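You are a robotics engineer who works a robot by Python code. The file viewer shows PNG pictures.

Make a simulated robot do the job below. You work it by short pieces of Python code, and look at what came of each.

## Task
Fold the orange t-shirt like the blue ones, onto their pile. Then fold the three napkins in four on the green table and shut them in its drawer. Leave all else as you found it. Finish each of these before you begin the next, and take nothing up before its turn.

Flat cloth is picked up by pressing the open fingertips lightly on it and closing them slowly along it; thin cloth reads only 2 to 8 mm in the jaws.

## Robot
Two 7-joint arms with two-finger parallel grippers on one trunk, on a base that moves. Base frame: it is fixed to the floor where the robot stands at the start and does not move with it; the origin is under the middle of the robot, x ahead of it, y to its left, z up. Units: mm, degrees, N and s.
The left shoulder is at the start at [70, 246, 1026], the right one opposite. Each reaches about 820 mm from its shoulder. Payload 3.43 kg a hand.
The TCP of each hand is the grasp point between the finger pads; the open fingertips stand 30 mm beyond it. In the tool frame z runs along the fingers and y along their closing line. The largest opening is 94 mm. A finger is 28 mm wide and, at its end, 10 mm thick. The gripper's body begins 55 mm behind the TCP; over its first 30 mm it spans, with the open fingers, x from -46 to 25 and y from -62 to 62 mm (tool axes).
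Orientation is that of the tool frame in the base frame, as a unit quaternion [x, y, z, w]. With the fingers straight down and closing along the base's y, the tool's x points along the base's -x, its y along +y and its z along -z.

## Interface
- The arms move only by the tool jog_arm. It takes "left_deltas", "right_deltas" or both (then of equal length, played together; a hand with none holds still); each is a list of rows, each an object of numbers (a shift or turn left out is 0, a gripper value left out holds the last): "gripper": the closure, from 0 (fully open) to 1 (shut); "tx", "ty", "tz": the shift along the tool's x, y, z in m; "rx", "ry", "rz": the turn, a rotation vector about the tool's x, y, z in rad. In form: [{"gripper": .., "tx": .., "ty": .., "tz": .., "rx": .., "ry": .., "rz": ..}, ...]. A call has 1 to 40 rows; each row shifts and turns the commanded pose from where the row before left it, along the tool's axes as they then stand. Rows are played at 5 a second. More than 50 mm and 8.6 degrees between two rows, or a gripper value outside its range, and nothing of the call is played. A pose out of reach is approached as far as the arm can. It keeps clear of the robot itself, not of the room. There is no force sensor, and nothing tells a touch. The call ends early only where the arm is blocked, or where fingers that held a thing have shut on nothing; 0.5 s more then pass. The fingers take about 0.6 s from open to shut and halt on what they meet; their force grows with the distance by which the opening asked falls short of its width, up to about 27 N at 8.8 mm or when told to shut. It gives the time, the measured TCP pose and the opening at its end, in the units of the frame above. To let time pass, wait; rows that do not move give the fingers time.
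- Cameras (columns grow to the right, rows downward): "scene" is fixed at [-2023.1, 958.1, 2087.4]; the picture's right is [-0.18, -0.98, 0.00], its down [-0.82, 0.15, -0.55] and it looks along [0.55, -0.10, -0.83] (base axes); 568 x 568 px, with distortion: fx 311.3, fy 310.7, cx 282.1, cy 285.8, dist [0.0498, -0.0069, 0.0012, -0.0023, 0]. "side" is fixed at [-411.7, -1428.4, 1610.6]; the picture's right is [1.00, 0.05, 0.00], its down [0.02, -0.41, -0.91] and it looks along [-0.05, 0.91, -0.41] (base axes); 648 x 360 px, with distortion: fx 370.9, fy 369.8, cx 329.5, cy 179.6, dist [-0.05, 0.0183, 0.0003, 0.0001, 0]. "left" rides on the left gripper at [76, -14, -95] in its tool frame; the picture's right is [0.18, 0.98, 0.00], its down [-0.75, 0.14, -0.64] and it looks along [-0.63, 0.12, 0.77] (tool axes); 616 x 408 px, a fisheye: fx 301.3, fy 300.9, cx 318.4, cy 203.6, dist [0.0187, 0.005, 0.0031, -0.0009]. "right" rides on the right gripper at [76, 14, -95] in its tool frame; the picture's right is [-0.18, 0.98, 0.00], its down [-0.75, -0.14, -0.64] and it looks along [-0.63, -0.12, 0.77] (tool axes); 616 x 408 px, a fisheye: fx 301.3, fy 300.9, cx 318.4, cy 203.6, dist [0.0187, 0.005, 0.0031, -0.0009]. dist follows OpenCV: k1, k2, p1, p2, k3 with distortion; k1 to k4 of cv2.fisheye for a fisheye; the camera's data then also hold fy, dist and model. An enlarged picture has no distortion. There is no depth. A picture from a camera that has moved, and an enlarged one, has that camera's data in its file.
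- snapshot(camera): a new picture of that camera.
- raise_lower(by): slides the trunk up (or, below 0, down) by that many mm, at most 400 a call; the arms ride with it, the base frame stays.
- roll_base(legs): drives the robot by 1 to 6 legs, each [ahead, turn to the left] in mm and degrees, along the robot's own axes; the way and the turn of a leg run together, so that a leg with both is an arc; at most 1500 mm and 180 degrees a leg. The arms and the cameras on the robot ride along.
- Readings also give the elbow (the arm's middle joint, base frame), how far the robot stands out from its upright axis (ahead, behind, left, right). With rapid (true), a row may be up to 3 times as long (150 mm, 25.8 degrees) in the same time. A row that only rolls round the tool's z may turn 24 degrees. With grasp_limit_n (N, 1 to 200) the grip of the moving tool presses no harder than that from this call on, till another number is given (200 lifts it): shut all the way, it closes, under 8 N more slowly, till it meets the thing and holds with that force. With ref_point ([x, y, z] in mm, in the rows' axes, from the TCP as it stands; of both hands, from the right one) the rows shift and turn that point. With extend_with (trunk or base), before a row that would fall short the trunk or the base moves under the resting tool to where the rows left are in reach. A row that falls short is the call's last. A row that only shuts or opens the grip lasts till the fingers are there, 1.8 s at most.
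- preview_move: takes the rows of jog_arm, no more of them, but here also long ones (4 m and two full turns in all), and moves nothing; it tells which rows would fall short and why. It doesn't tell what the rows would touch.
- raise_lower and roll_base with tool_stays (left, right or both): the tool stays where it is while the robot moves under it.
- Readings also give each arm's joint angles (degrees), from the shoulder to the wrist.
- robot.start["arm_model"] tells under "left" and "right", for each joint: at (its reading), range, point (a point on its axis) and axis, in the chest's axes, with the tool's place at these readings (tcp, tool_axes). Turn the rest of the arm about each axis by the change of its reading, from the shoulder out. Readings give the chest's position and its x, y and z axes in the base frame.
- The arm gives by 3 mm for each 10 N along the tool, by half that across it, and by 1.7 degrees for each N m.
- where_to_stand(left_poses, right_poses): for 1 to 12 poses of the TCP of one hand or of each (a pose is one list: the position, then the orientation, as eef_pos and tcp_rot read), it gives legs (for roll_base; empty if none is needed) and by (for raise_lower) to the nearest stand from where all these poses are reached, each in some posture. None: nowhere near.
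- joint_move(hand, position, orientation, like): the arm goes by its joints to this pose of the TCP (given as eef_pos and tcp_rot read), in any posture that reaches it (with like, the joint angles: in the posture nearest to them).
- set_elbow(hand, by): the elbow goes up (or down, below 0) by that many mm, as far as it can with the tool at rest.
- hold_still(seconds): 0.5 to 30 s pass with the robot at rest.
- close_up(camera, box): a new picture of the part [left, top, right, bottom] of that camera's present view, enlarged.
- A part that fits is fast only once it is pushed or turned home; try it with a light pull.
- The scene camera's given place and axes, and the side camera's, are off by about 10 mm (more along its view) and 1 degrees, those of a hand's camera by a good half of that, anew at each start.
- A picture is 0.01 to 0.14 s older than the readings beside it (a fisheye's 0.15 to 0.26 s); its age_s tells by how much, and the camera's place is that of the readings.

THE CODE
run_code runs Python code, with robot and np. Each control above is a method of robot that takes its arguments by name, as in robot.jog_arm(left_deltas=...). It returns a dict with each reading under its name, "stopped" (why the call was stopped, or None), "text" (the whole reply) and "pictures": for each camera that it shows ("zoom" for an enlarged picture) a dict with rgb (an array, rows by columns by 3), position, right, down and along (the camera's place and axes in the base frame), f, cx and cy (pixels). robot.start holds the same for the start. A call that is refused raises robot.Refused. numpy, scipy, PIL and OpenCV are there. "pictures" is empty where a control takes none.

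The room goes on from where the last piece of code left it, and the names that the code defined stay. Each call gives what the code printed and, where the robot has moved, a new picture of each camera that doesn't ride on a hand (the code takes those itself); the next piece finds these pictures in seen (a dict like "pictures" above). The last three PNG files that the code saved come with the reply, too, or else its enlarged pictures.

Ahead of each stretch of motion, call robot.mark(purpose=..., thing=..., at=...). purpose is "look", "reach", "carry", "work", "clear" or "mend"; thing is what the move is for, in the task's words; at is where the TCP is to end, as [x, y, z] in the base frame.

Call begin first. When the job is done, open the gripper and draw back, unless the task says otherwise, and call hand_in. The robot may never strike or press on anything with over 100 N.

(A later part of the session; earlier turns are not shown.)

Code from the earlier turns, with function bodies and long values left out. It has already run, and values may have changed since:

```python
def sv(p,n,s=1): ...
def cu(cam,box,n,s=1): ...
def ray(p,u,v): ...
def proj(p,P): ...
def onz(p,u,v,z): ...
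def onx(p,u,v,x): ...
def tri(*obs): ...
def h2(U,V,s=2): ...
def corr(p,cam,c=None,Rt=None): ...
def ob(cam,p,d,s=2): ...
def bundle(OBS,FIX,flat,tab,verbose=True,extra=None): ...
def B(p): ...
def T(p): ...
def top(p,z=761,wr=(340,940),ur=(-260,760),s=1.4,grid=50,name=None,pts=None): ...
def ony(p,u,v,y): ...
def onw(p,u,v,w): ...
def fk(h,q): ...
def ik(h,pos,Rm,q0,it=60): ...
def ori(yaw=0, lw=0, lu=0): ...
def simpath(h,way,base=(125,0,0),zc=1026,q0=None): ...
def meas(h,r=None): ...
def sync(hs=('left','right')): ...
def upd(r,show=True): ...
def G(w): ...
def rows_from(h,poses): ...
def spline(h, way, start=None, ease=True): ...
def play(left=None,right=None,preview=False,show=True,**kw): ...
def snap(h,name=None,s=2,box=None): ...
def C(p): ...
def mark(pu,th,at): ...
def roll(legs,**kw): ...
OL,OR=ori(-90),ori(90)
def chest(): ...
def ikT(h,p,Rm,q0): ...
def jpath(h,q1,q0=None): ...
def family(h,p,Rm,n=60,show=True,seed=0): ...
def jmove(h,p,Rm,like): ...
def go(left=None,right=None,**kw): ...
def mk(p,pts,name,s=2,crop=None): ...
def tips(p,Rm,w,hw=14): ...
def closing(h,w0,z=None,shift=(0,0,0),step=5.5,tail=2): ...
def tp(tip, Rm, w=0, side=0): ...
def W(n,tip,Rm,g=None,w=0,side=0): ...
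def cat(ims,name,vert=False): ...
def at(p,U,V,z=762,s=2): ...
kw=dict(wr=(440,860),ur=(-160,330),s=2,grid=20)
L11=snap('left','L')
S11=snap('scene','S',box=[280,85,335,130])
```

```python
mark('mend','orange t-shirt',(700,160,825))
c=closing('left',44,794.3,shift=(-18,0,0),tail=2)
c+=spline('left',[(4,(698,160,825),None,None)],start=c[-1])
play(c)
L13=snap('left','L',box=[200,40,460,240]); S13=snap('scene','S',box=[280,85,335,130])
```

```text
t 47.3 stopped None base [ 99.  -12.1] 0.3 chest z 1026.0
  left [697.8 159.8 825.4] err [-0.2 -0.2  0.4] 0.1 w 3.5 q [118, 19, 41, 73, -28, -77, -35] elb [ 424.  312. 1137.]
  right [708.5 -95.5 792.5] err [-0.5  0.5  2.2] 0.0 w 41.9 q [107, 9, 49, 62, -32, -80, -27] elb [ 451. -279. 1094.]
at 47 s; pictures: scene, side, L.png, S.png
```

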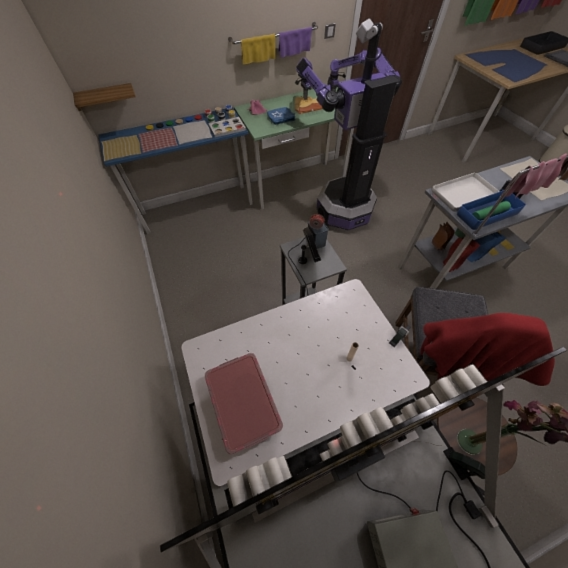

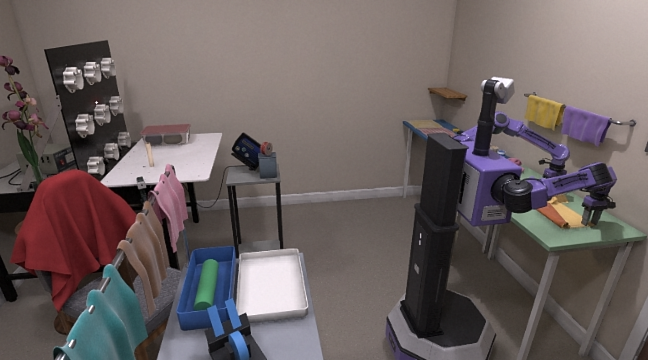

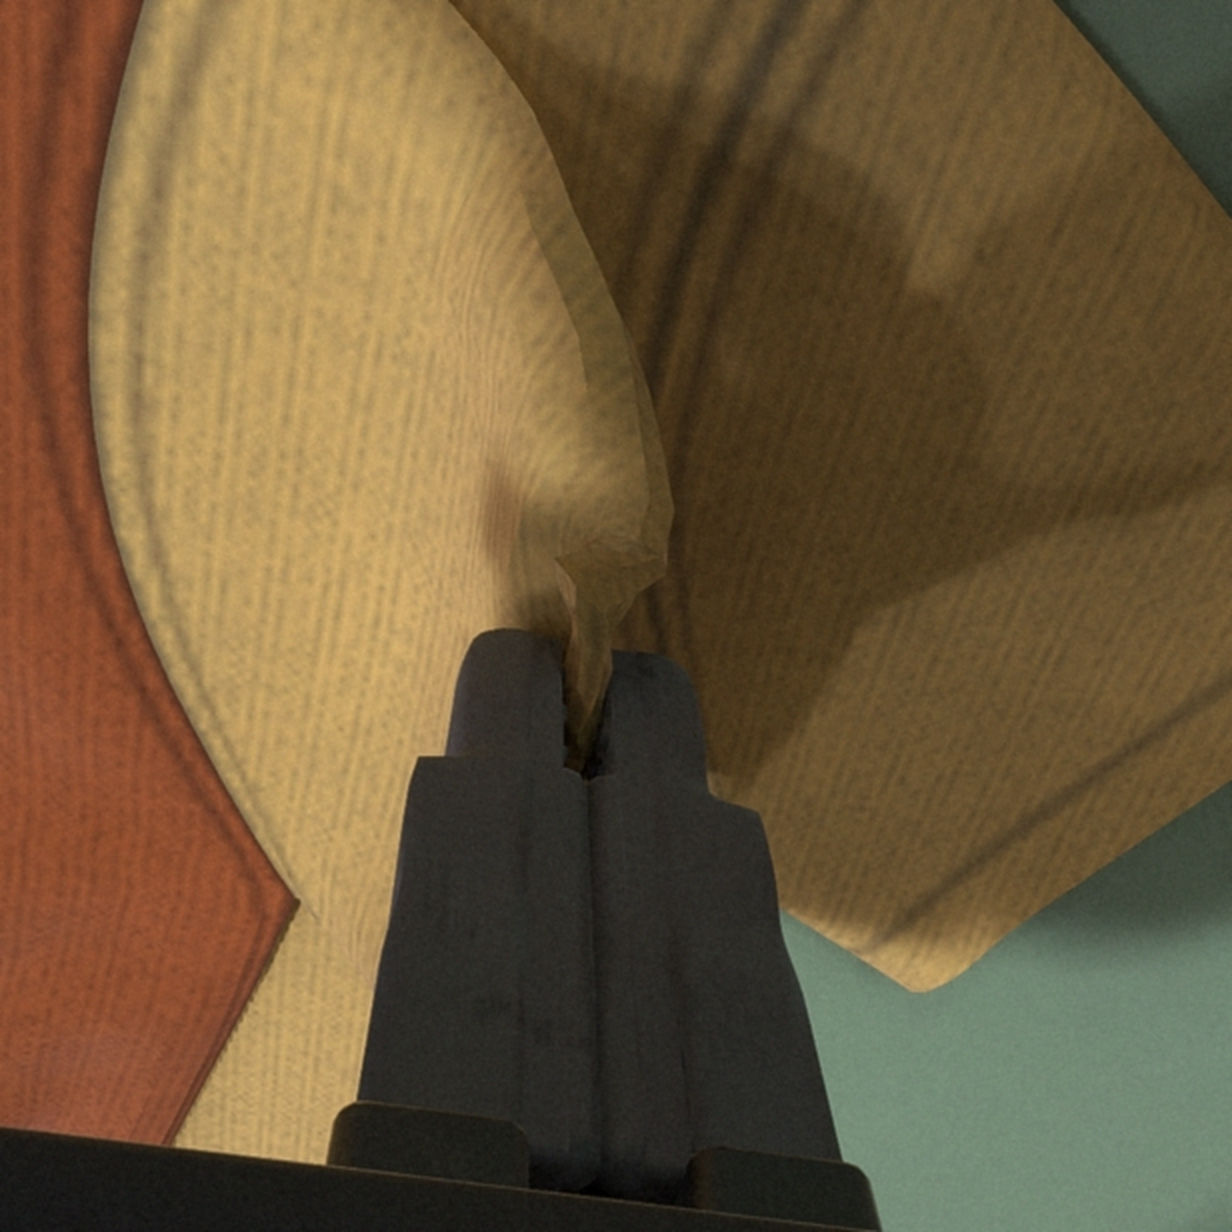

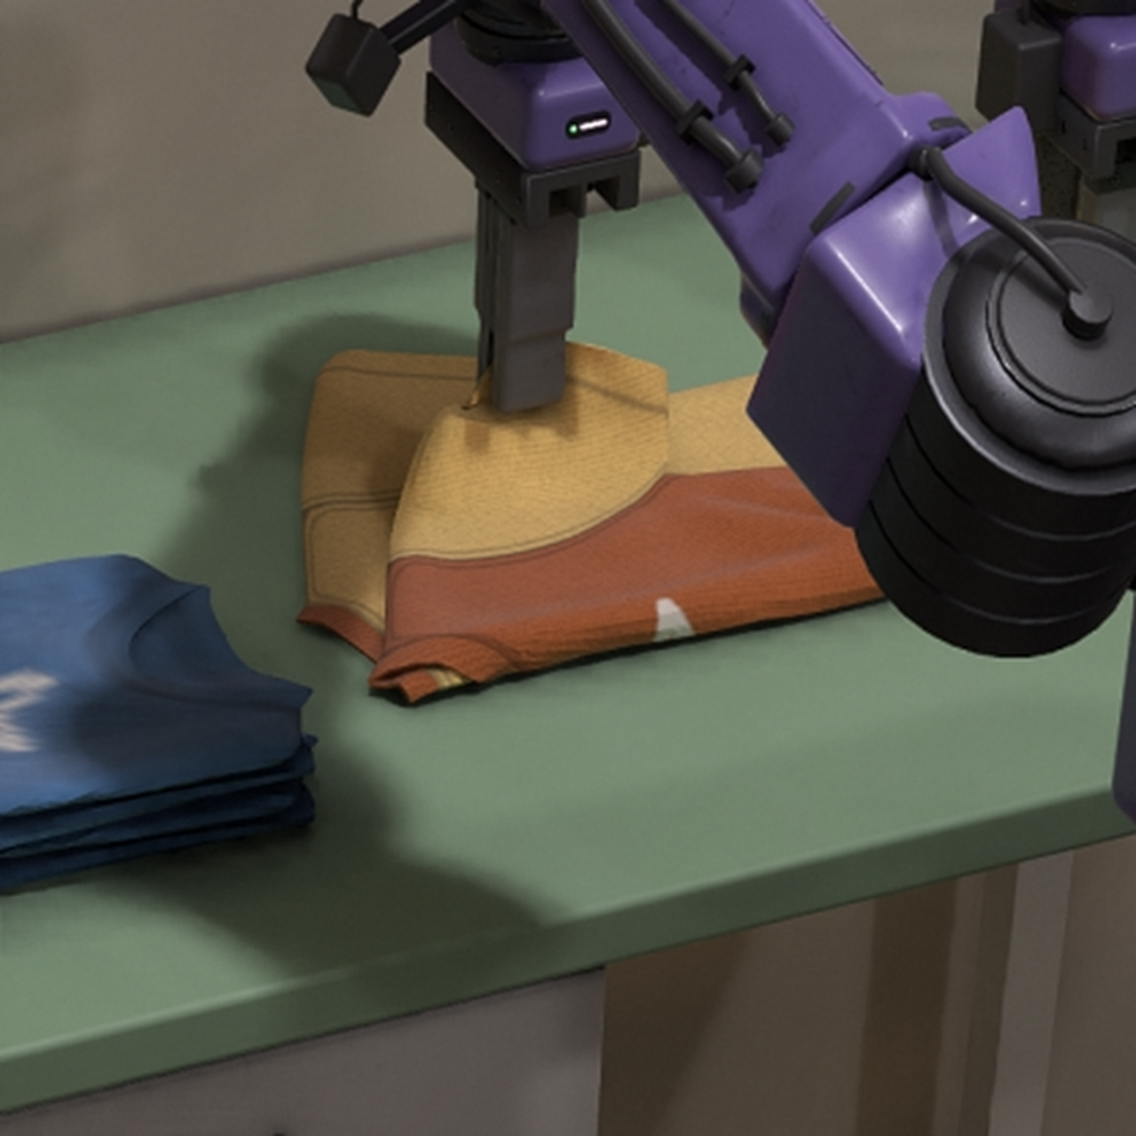

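```python
mark('mend','orange t-shirt',(488,160,905))
go(spline('left',[W(4,(655,160,845),OL),W(5,(580,160,878),OL),W(6,(488,160,876),OL)]))
L14=snap('left','L'); S14=snap('scene','S',box=[280,85,335,130]); D14=snap('side','D',box=[520,175,648,250])
```

```text
t 51.0 stopped None base [ 99.  -12.1] 0.3 chest z 1026.5
  left [487.8 159.6 906.5] err [-0.2 -0.4  0.5] 0.1 w 3.5 q [153, 38, 36, 126, -32, -75, -13] elb [ 295.  400. 1229.]
  right [708.5 -95.6 792.5] err [-0.5  0.4  2.2] 0.0 w 41.9 q [107, 9, 49, 62, -32, -80, -28] elb [ 451. -279. 1094.]
at 52 s; pictures: scene, side, L.png, S.png, D.png
```

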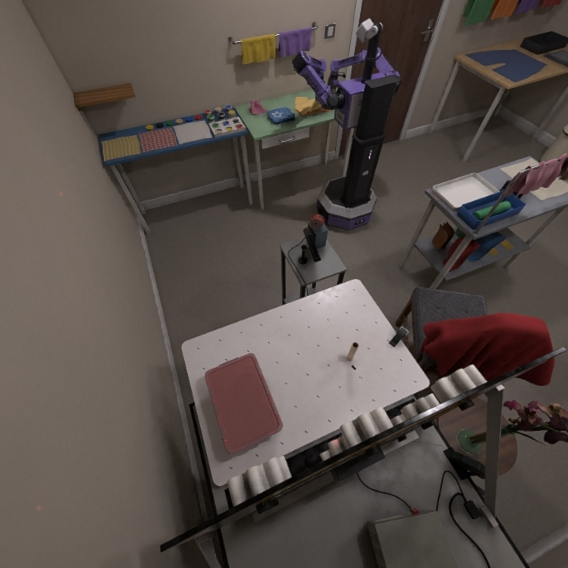

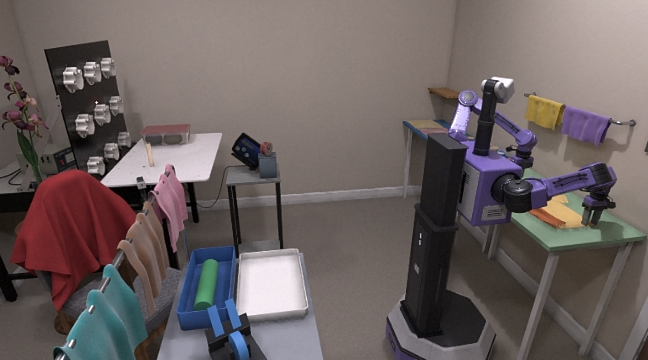

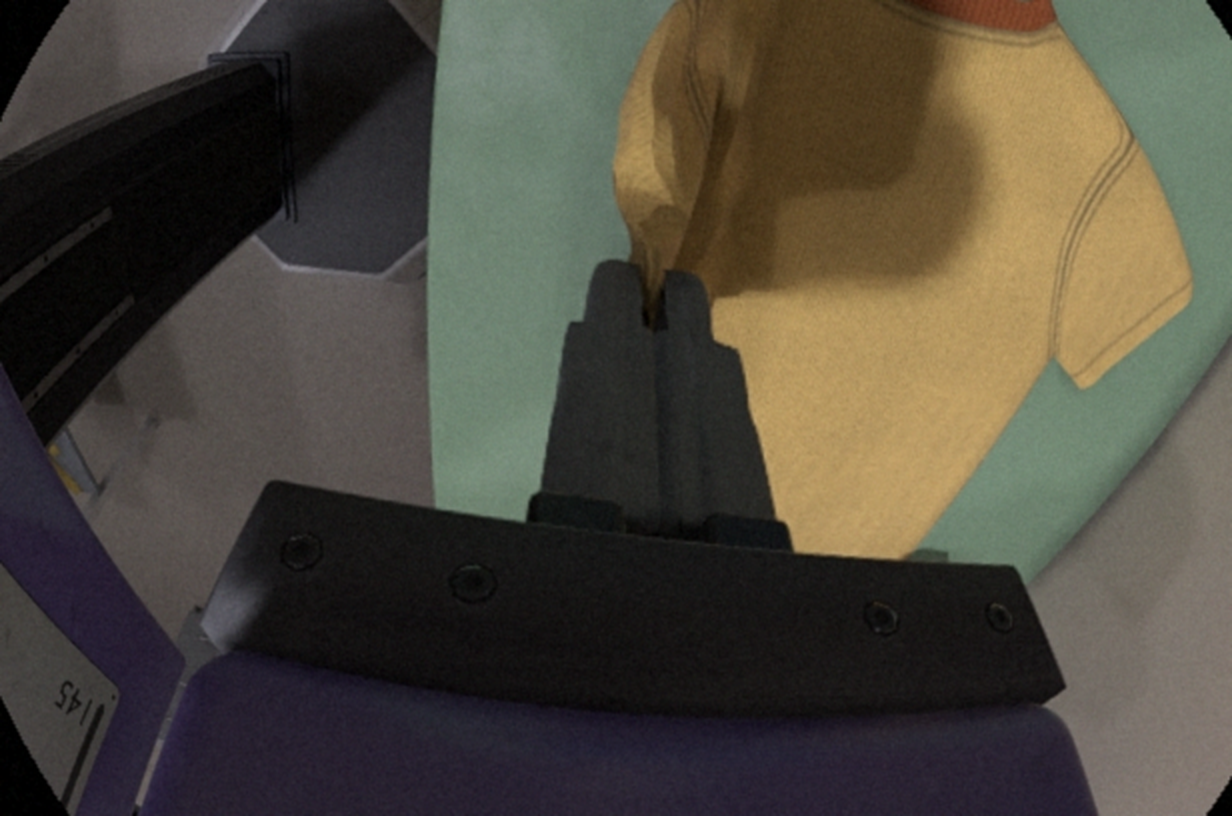

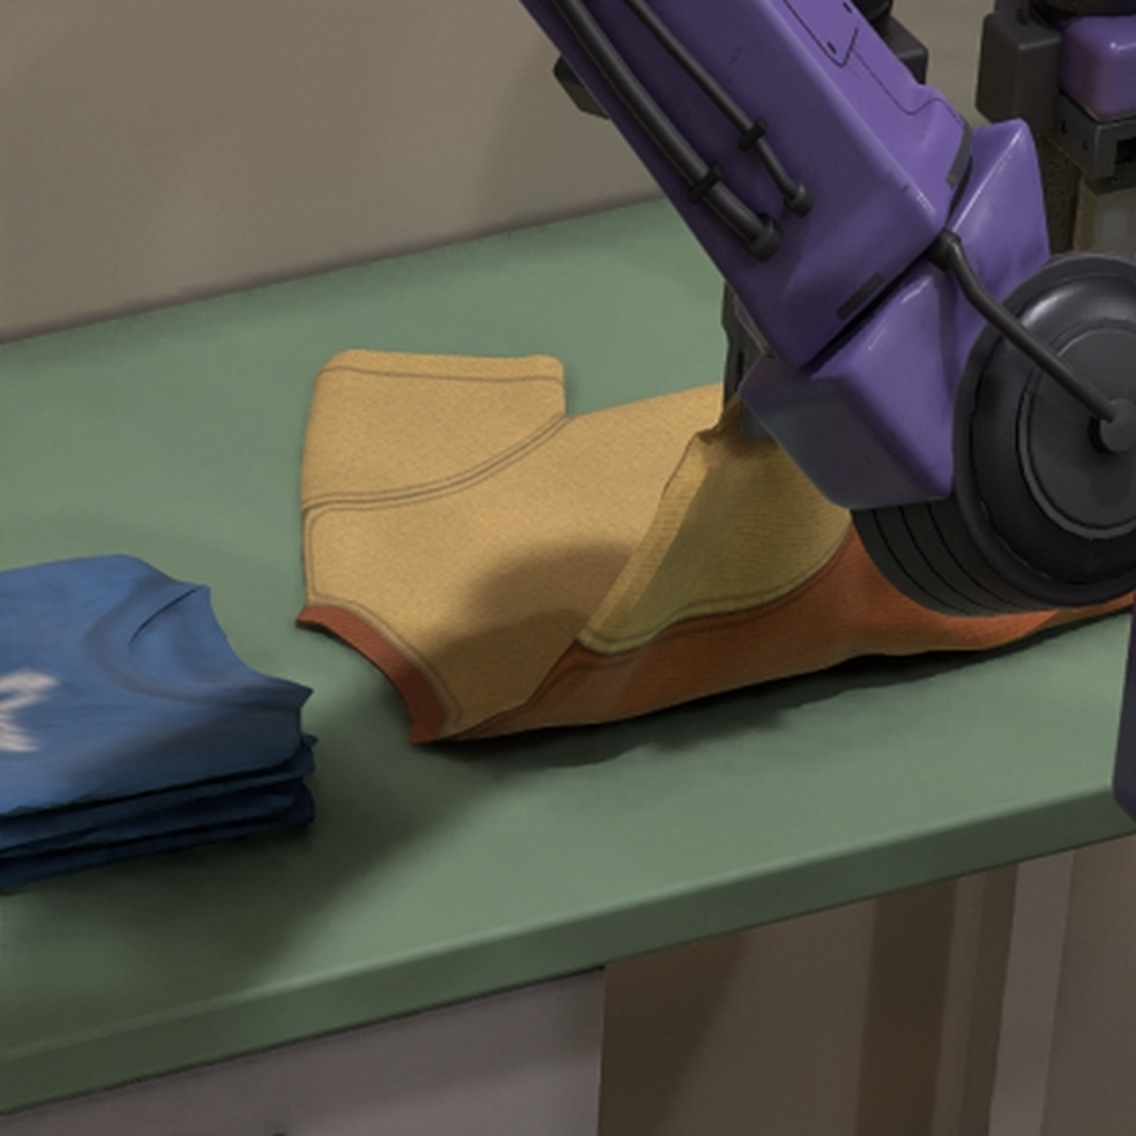

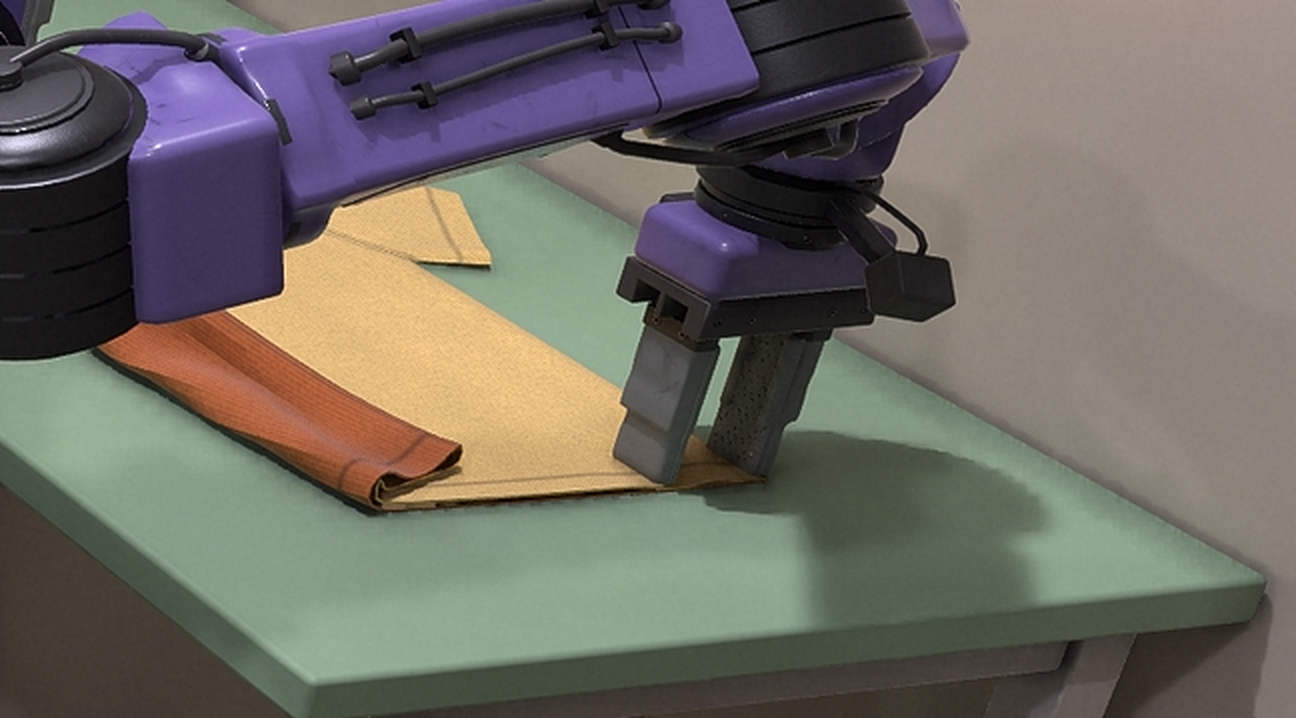

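```python
print('hem fold',at(D14,371,497,768),'edge',at(D14,460,468,766),'far',at(D14,765,480,762),'far armpit',at(L14,1053,357),at(D14,415,262),'far tip',at(L14,1193,280,763))
mark('mend','orange t-shirt',(612,160,802))
go(spline('left',[W(3,(490,160,852),OL),W(5,(555,160,822),OL),W(5,(610,160,772),OL)]))
L15=snap('left','L'); S15=snap('scene','S',box=[280,85,335,130]); D15=snap('side','D',box=[520,175,648,250])
print(at(L15,200,400,768))
top(C(L15),z=768,name='t',**kw)
```

```text
hem fold [ 526.1 -104.8  768. ] edge [590.8 -85.2 766. ] far [ 733.7 -112.9  762. ] far armpit [733.3 120.3 762. ] [735.8 114.9 762. ] far tip [808.1 195.8 763. ]
t 54.5 stopped None base [ 98.9 -12.1] 0.3 chest z 1026.2
  left [609.8 159.8 802.8] err [-0.2 -0.2  0.8] 0.1 w 3.5 q [126, 27, 37, 99, -40, -66, -25] elb [ 395.  350. 1166.]
  right [708.5 -95.5 792.5] err [-0.5  0.5  2.2] 0.2 w 41.9 q [107, 9, 49, 62, -32, -80, -27] elb [ 451. -279. 1094.]
[472.7 103.8 768. ]
at 55 s; pictures: scene, side, S.png, D.png, t.png
```

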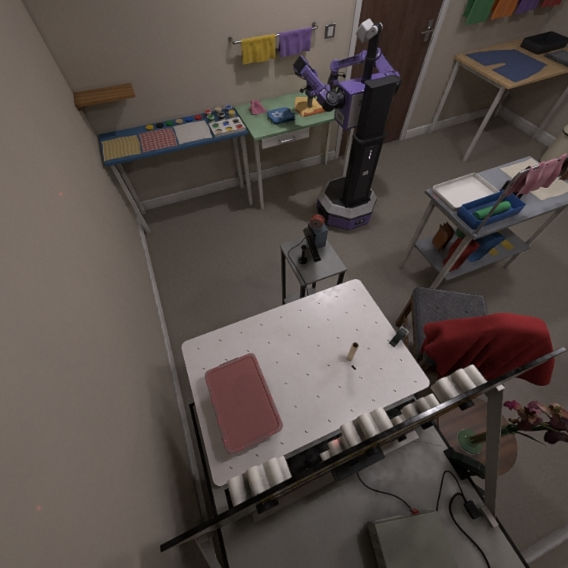

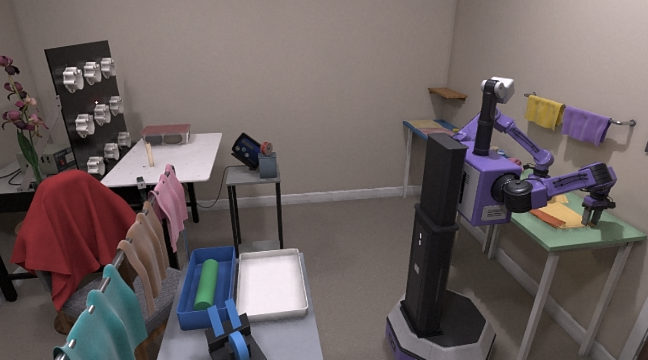

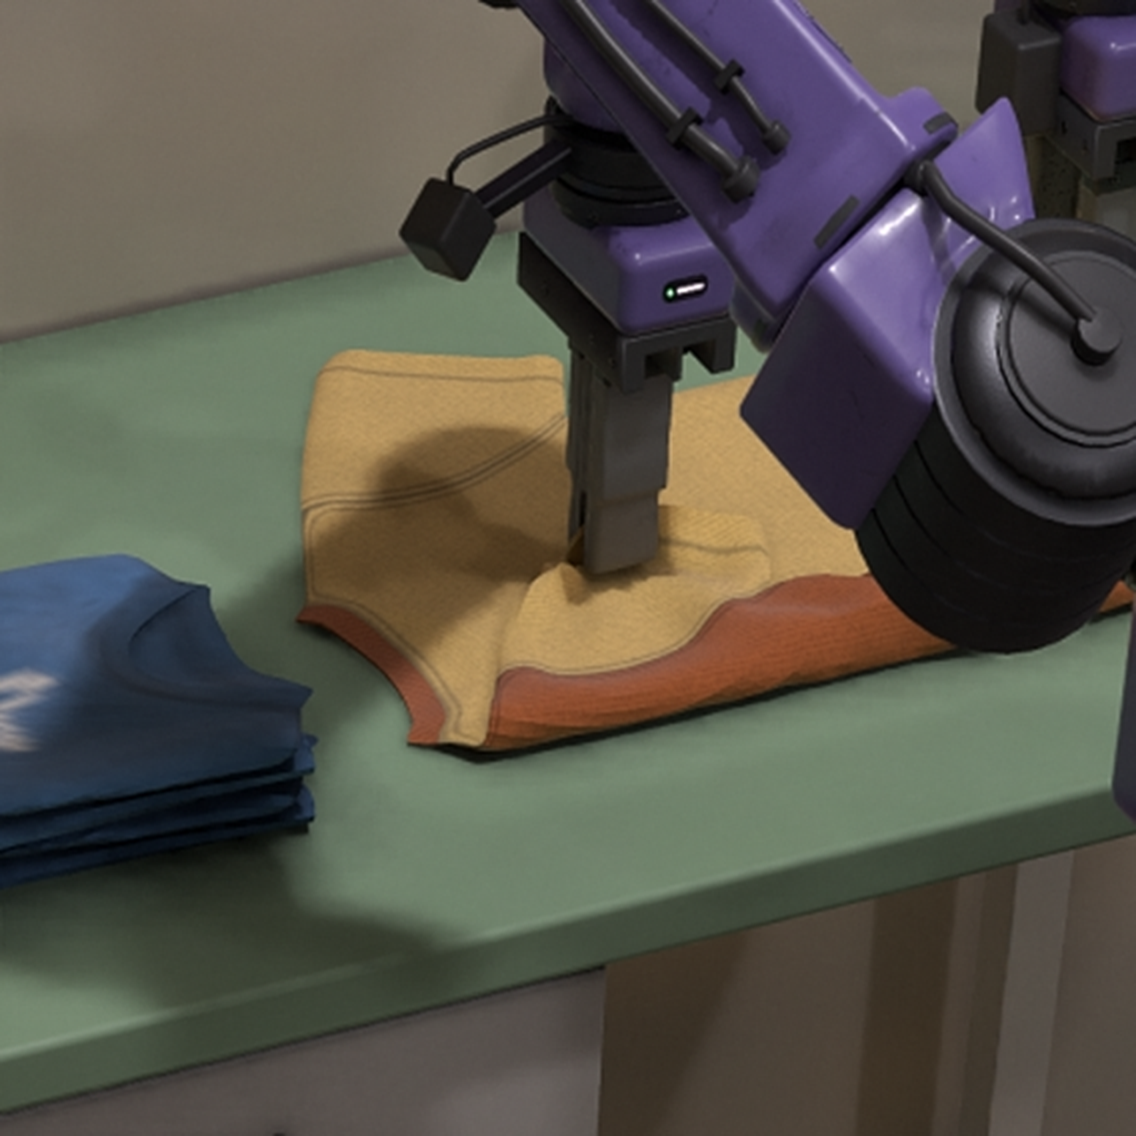

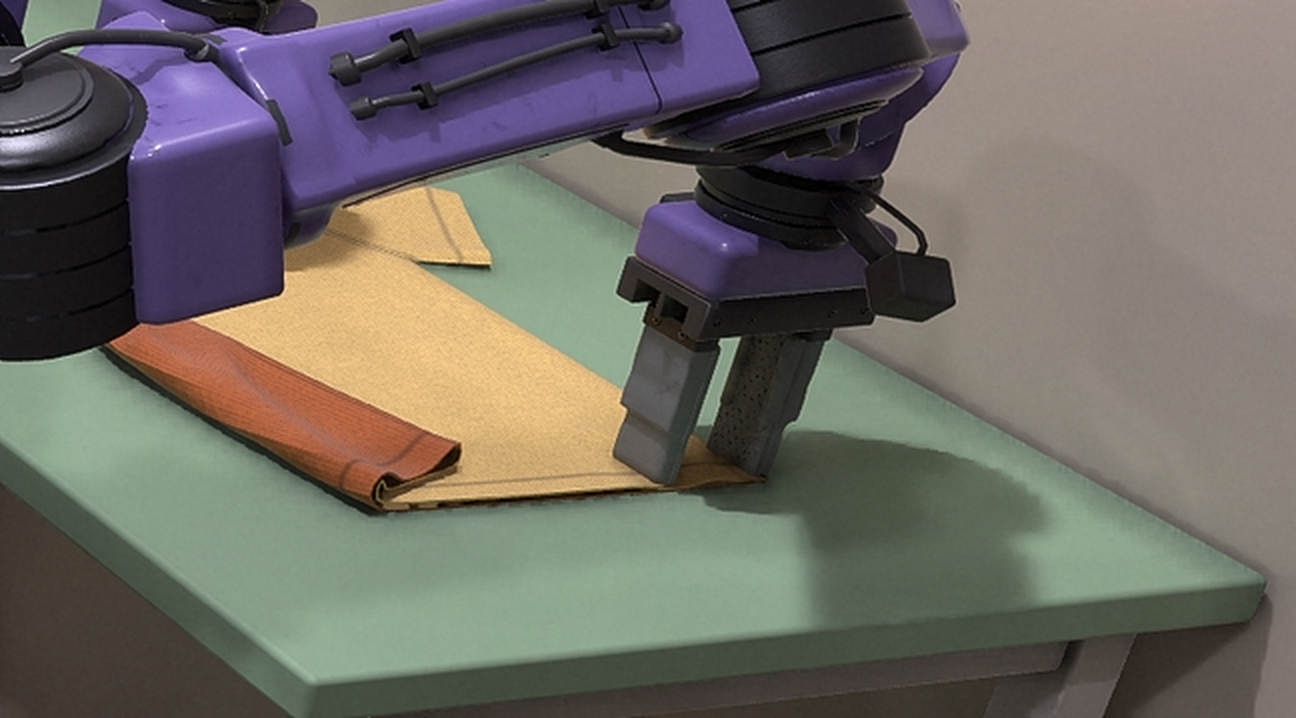

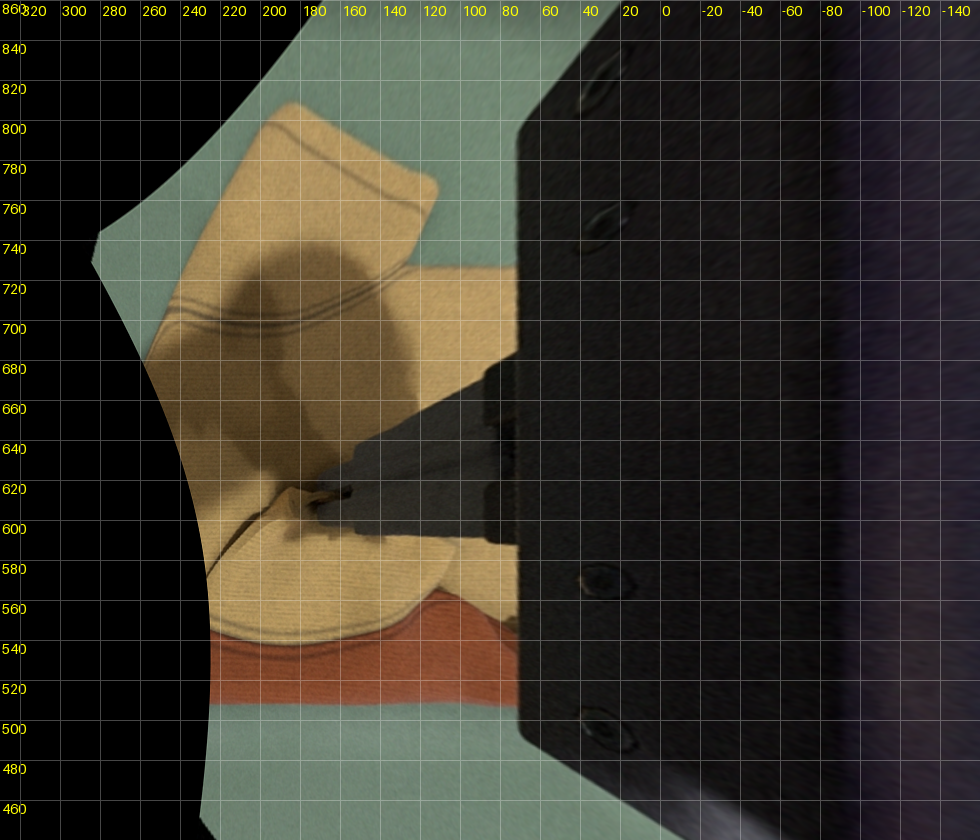

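```python
D16=snap('side','D',box=[535,205,595,240]); R16=snap('right','R',box=[400,40,616,260]); L16=snap('left','L',box=[130,100,350,280])
```

```text
at 55 s; pictures: D.png, R.png, L.png
```

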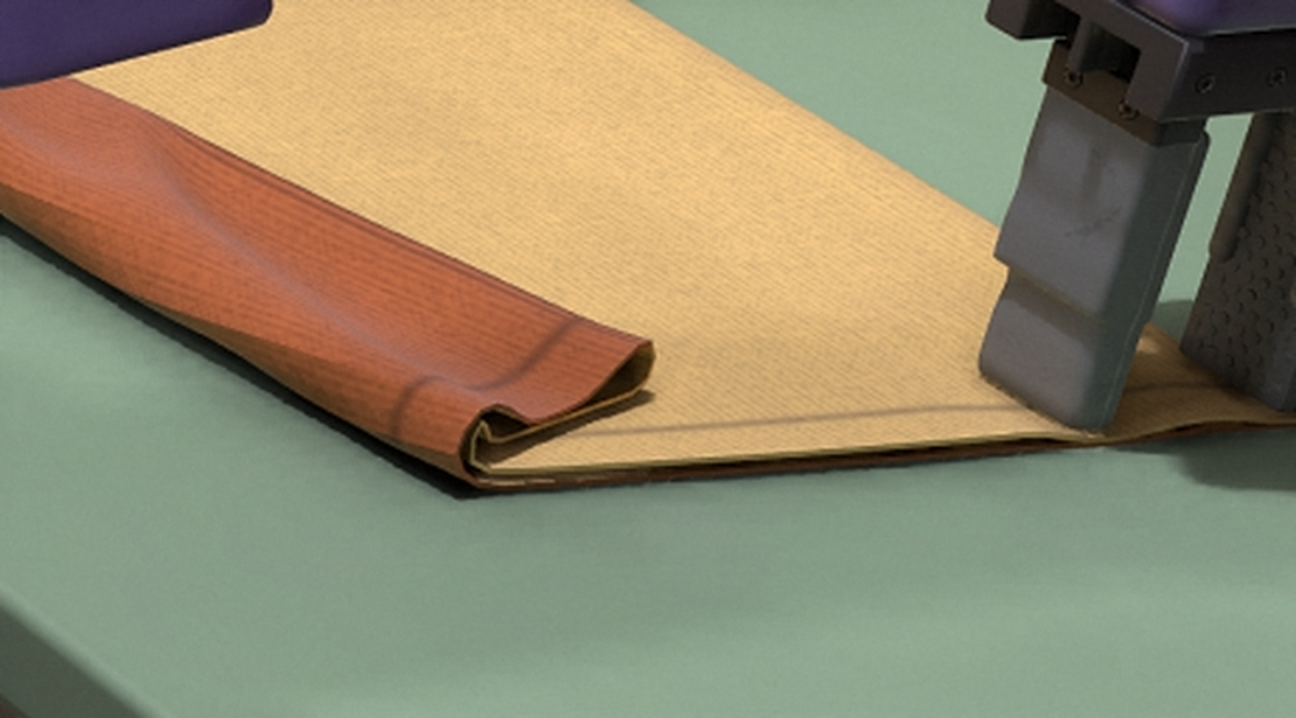

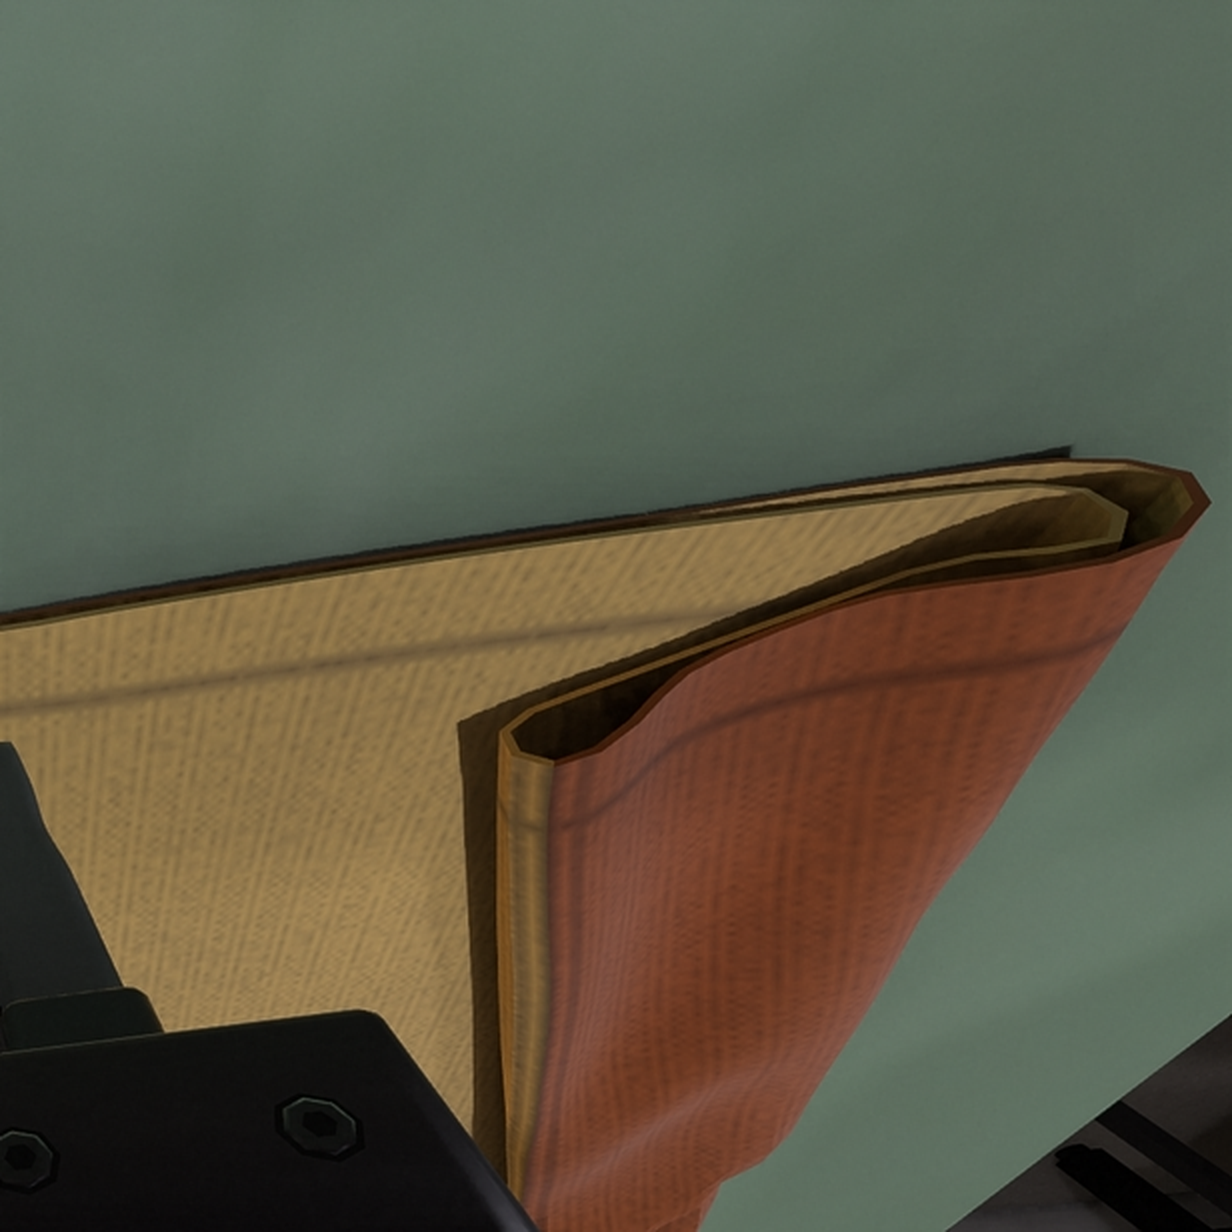

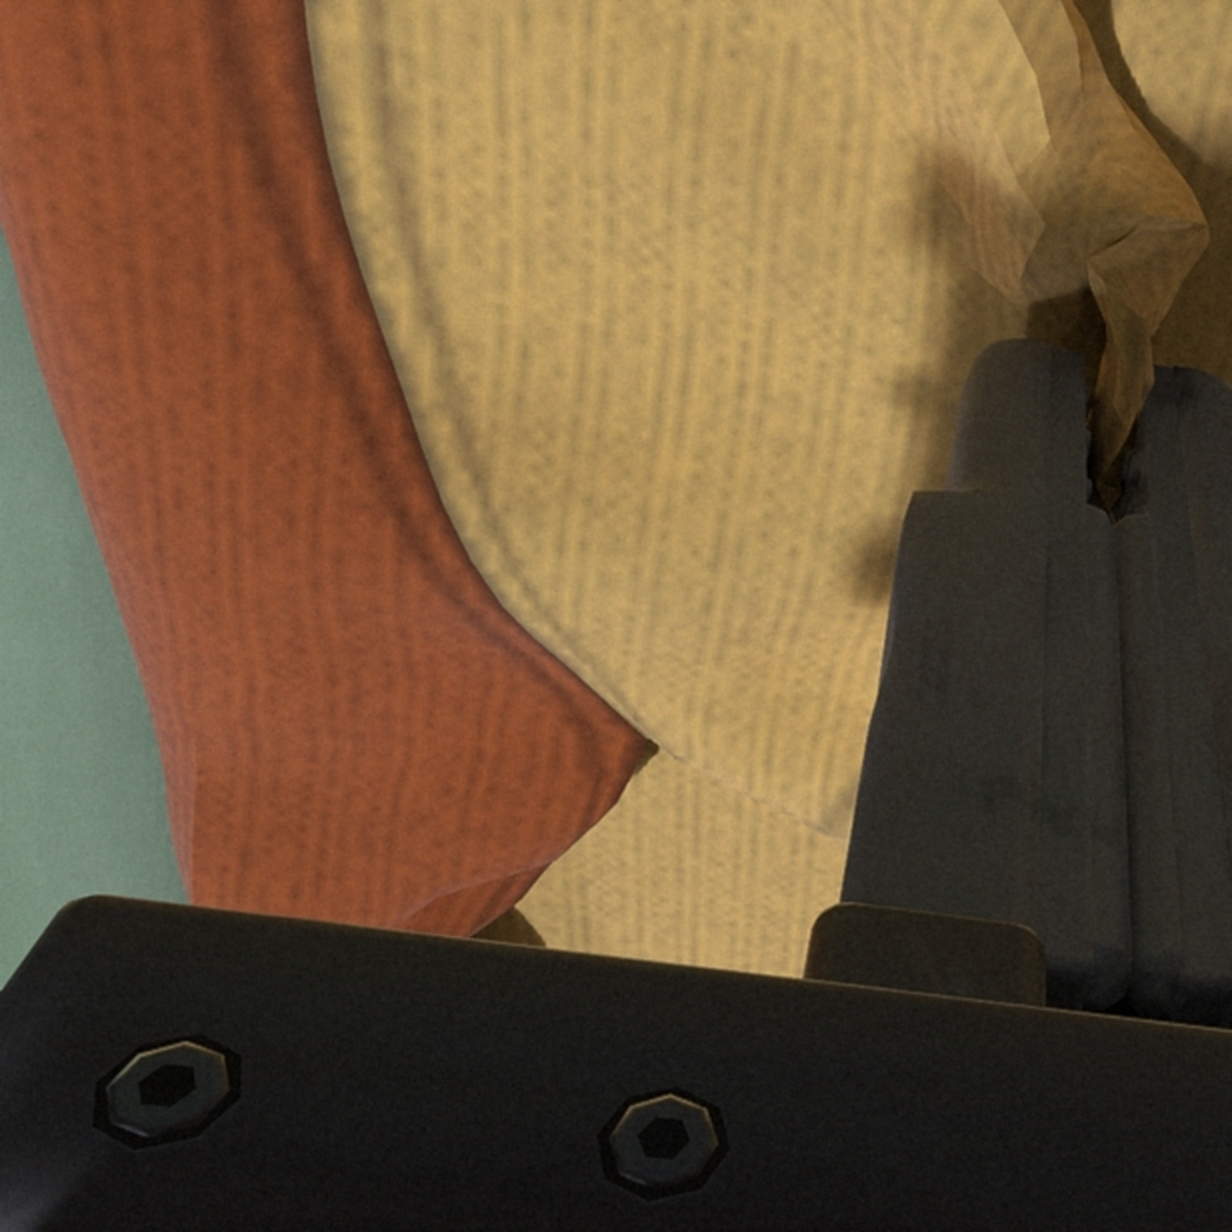

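```python
def tri2(a,b):
    q,e=tri((C(a[0]),*h2(*a[1:])),(C(b[0]),*h2(*b[1:]))); return T(q).round(1),e
print('corner',tri2((R16,553,760),(D16,650,341)),'under',tri2((R16,510,730),(D16,652,372)),'fold',tri2((R16,1208,500),(D16,464,440)))
```

```text
corner (array([590.9, -81.6, 777. ]), [0.4, 0.4]) under (array([592.7, -82.8, 769.6]), [0.4, 0.4]) fold (array([ 524.3, -106. ,  774. ]), [0.9, 0.9])
at 55 s; pictures: none, as the robot has not moved
```

```python
mark('mend','orange t-shirt',(562,-67,795))
go(right=spline('right',[(2,(705,-95,815),None,None),(4,(590,-70,822),None,None),(3,(579,-67,795),None,None)]))
R17=snap('right','R0',box=[200,40,460,240])
c=closing('right',42,794.3,shift=(-17,0,0),tail=2)
c+=spline('right',[(3,(552,-72,815),None,None)],start=c[-1])
play(right=c)
R18=snap('right','R',box=[200,40,460,240]); D18=snap('side','D',box=[520,190,600,240])
```

```text
t 56.9 stopped None base [ 98.9 -12.1] 0.3 chest z 1027.2
  left [610.2 159.8 802.6] err [ 0.2 -0.2  0.6] 0.1 w 3.5 q [126, 27, 37, 99, -40, -66, -25] elb [ 395.  350. 1167.]
  right [578.6 -66.6 795.6] err [-0.4  0.4  0.6] 0.2 w 41.9 q [121, 15, 47, 98, -41, -66, -10] elb [ 423. -311. 1157.]
t 59.9 stopped None base [ 98.9 -12.1] 0.3 chest z 1026.0
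  left [610.2 159.9 802.5] err [ 0.2 -0.1  0.5] 0.1 w 3.5 q [126, 27, 37, 99, -40, -66, -25] elb [ 395.  350. 1166.]
  right [552.3 -72.1 815.3] err [ 0.3 -0.1  0.3] 0.2 w 4.5 q [126, 18, 48, 106, -41, -67, -6] elb [ 410. -325. 1175.]
at 60 s; pictures: scene, side, R0.png, R.png, D.png
```

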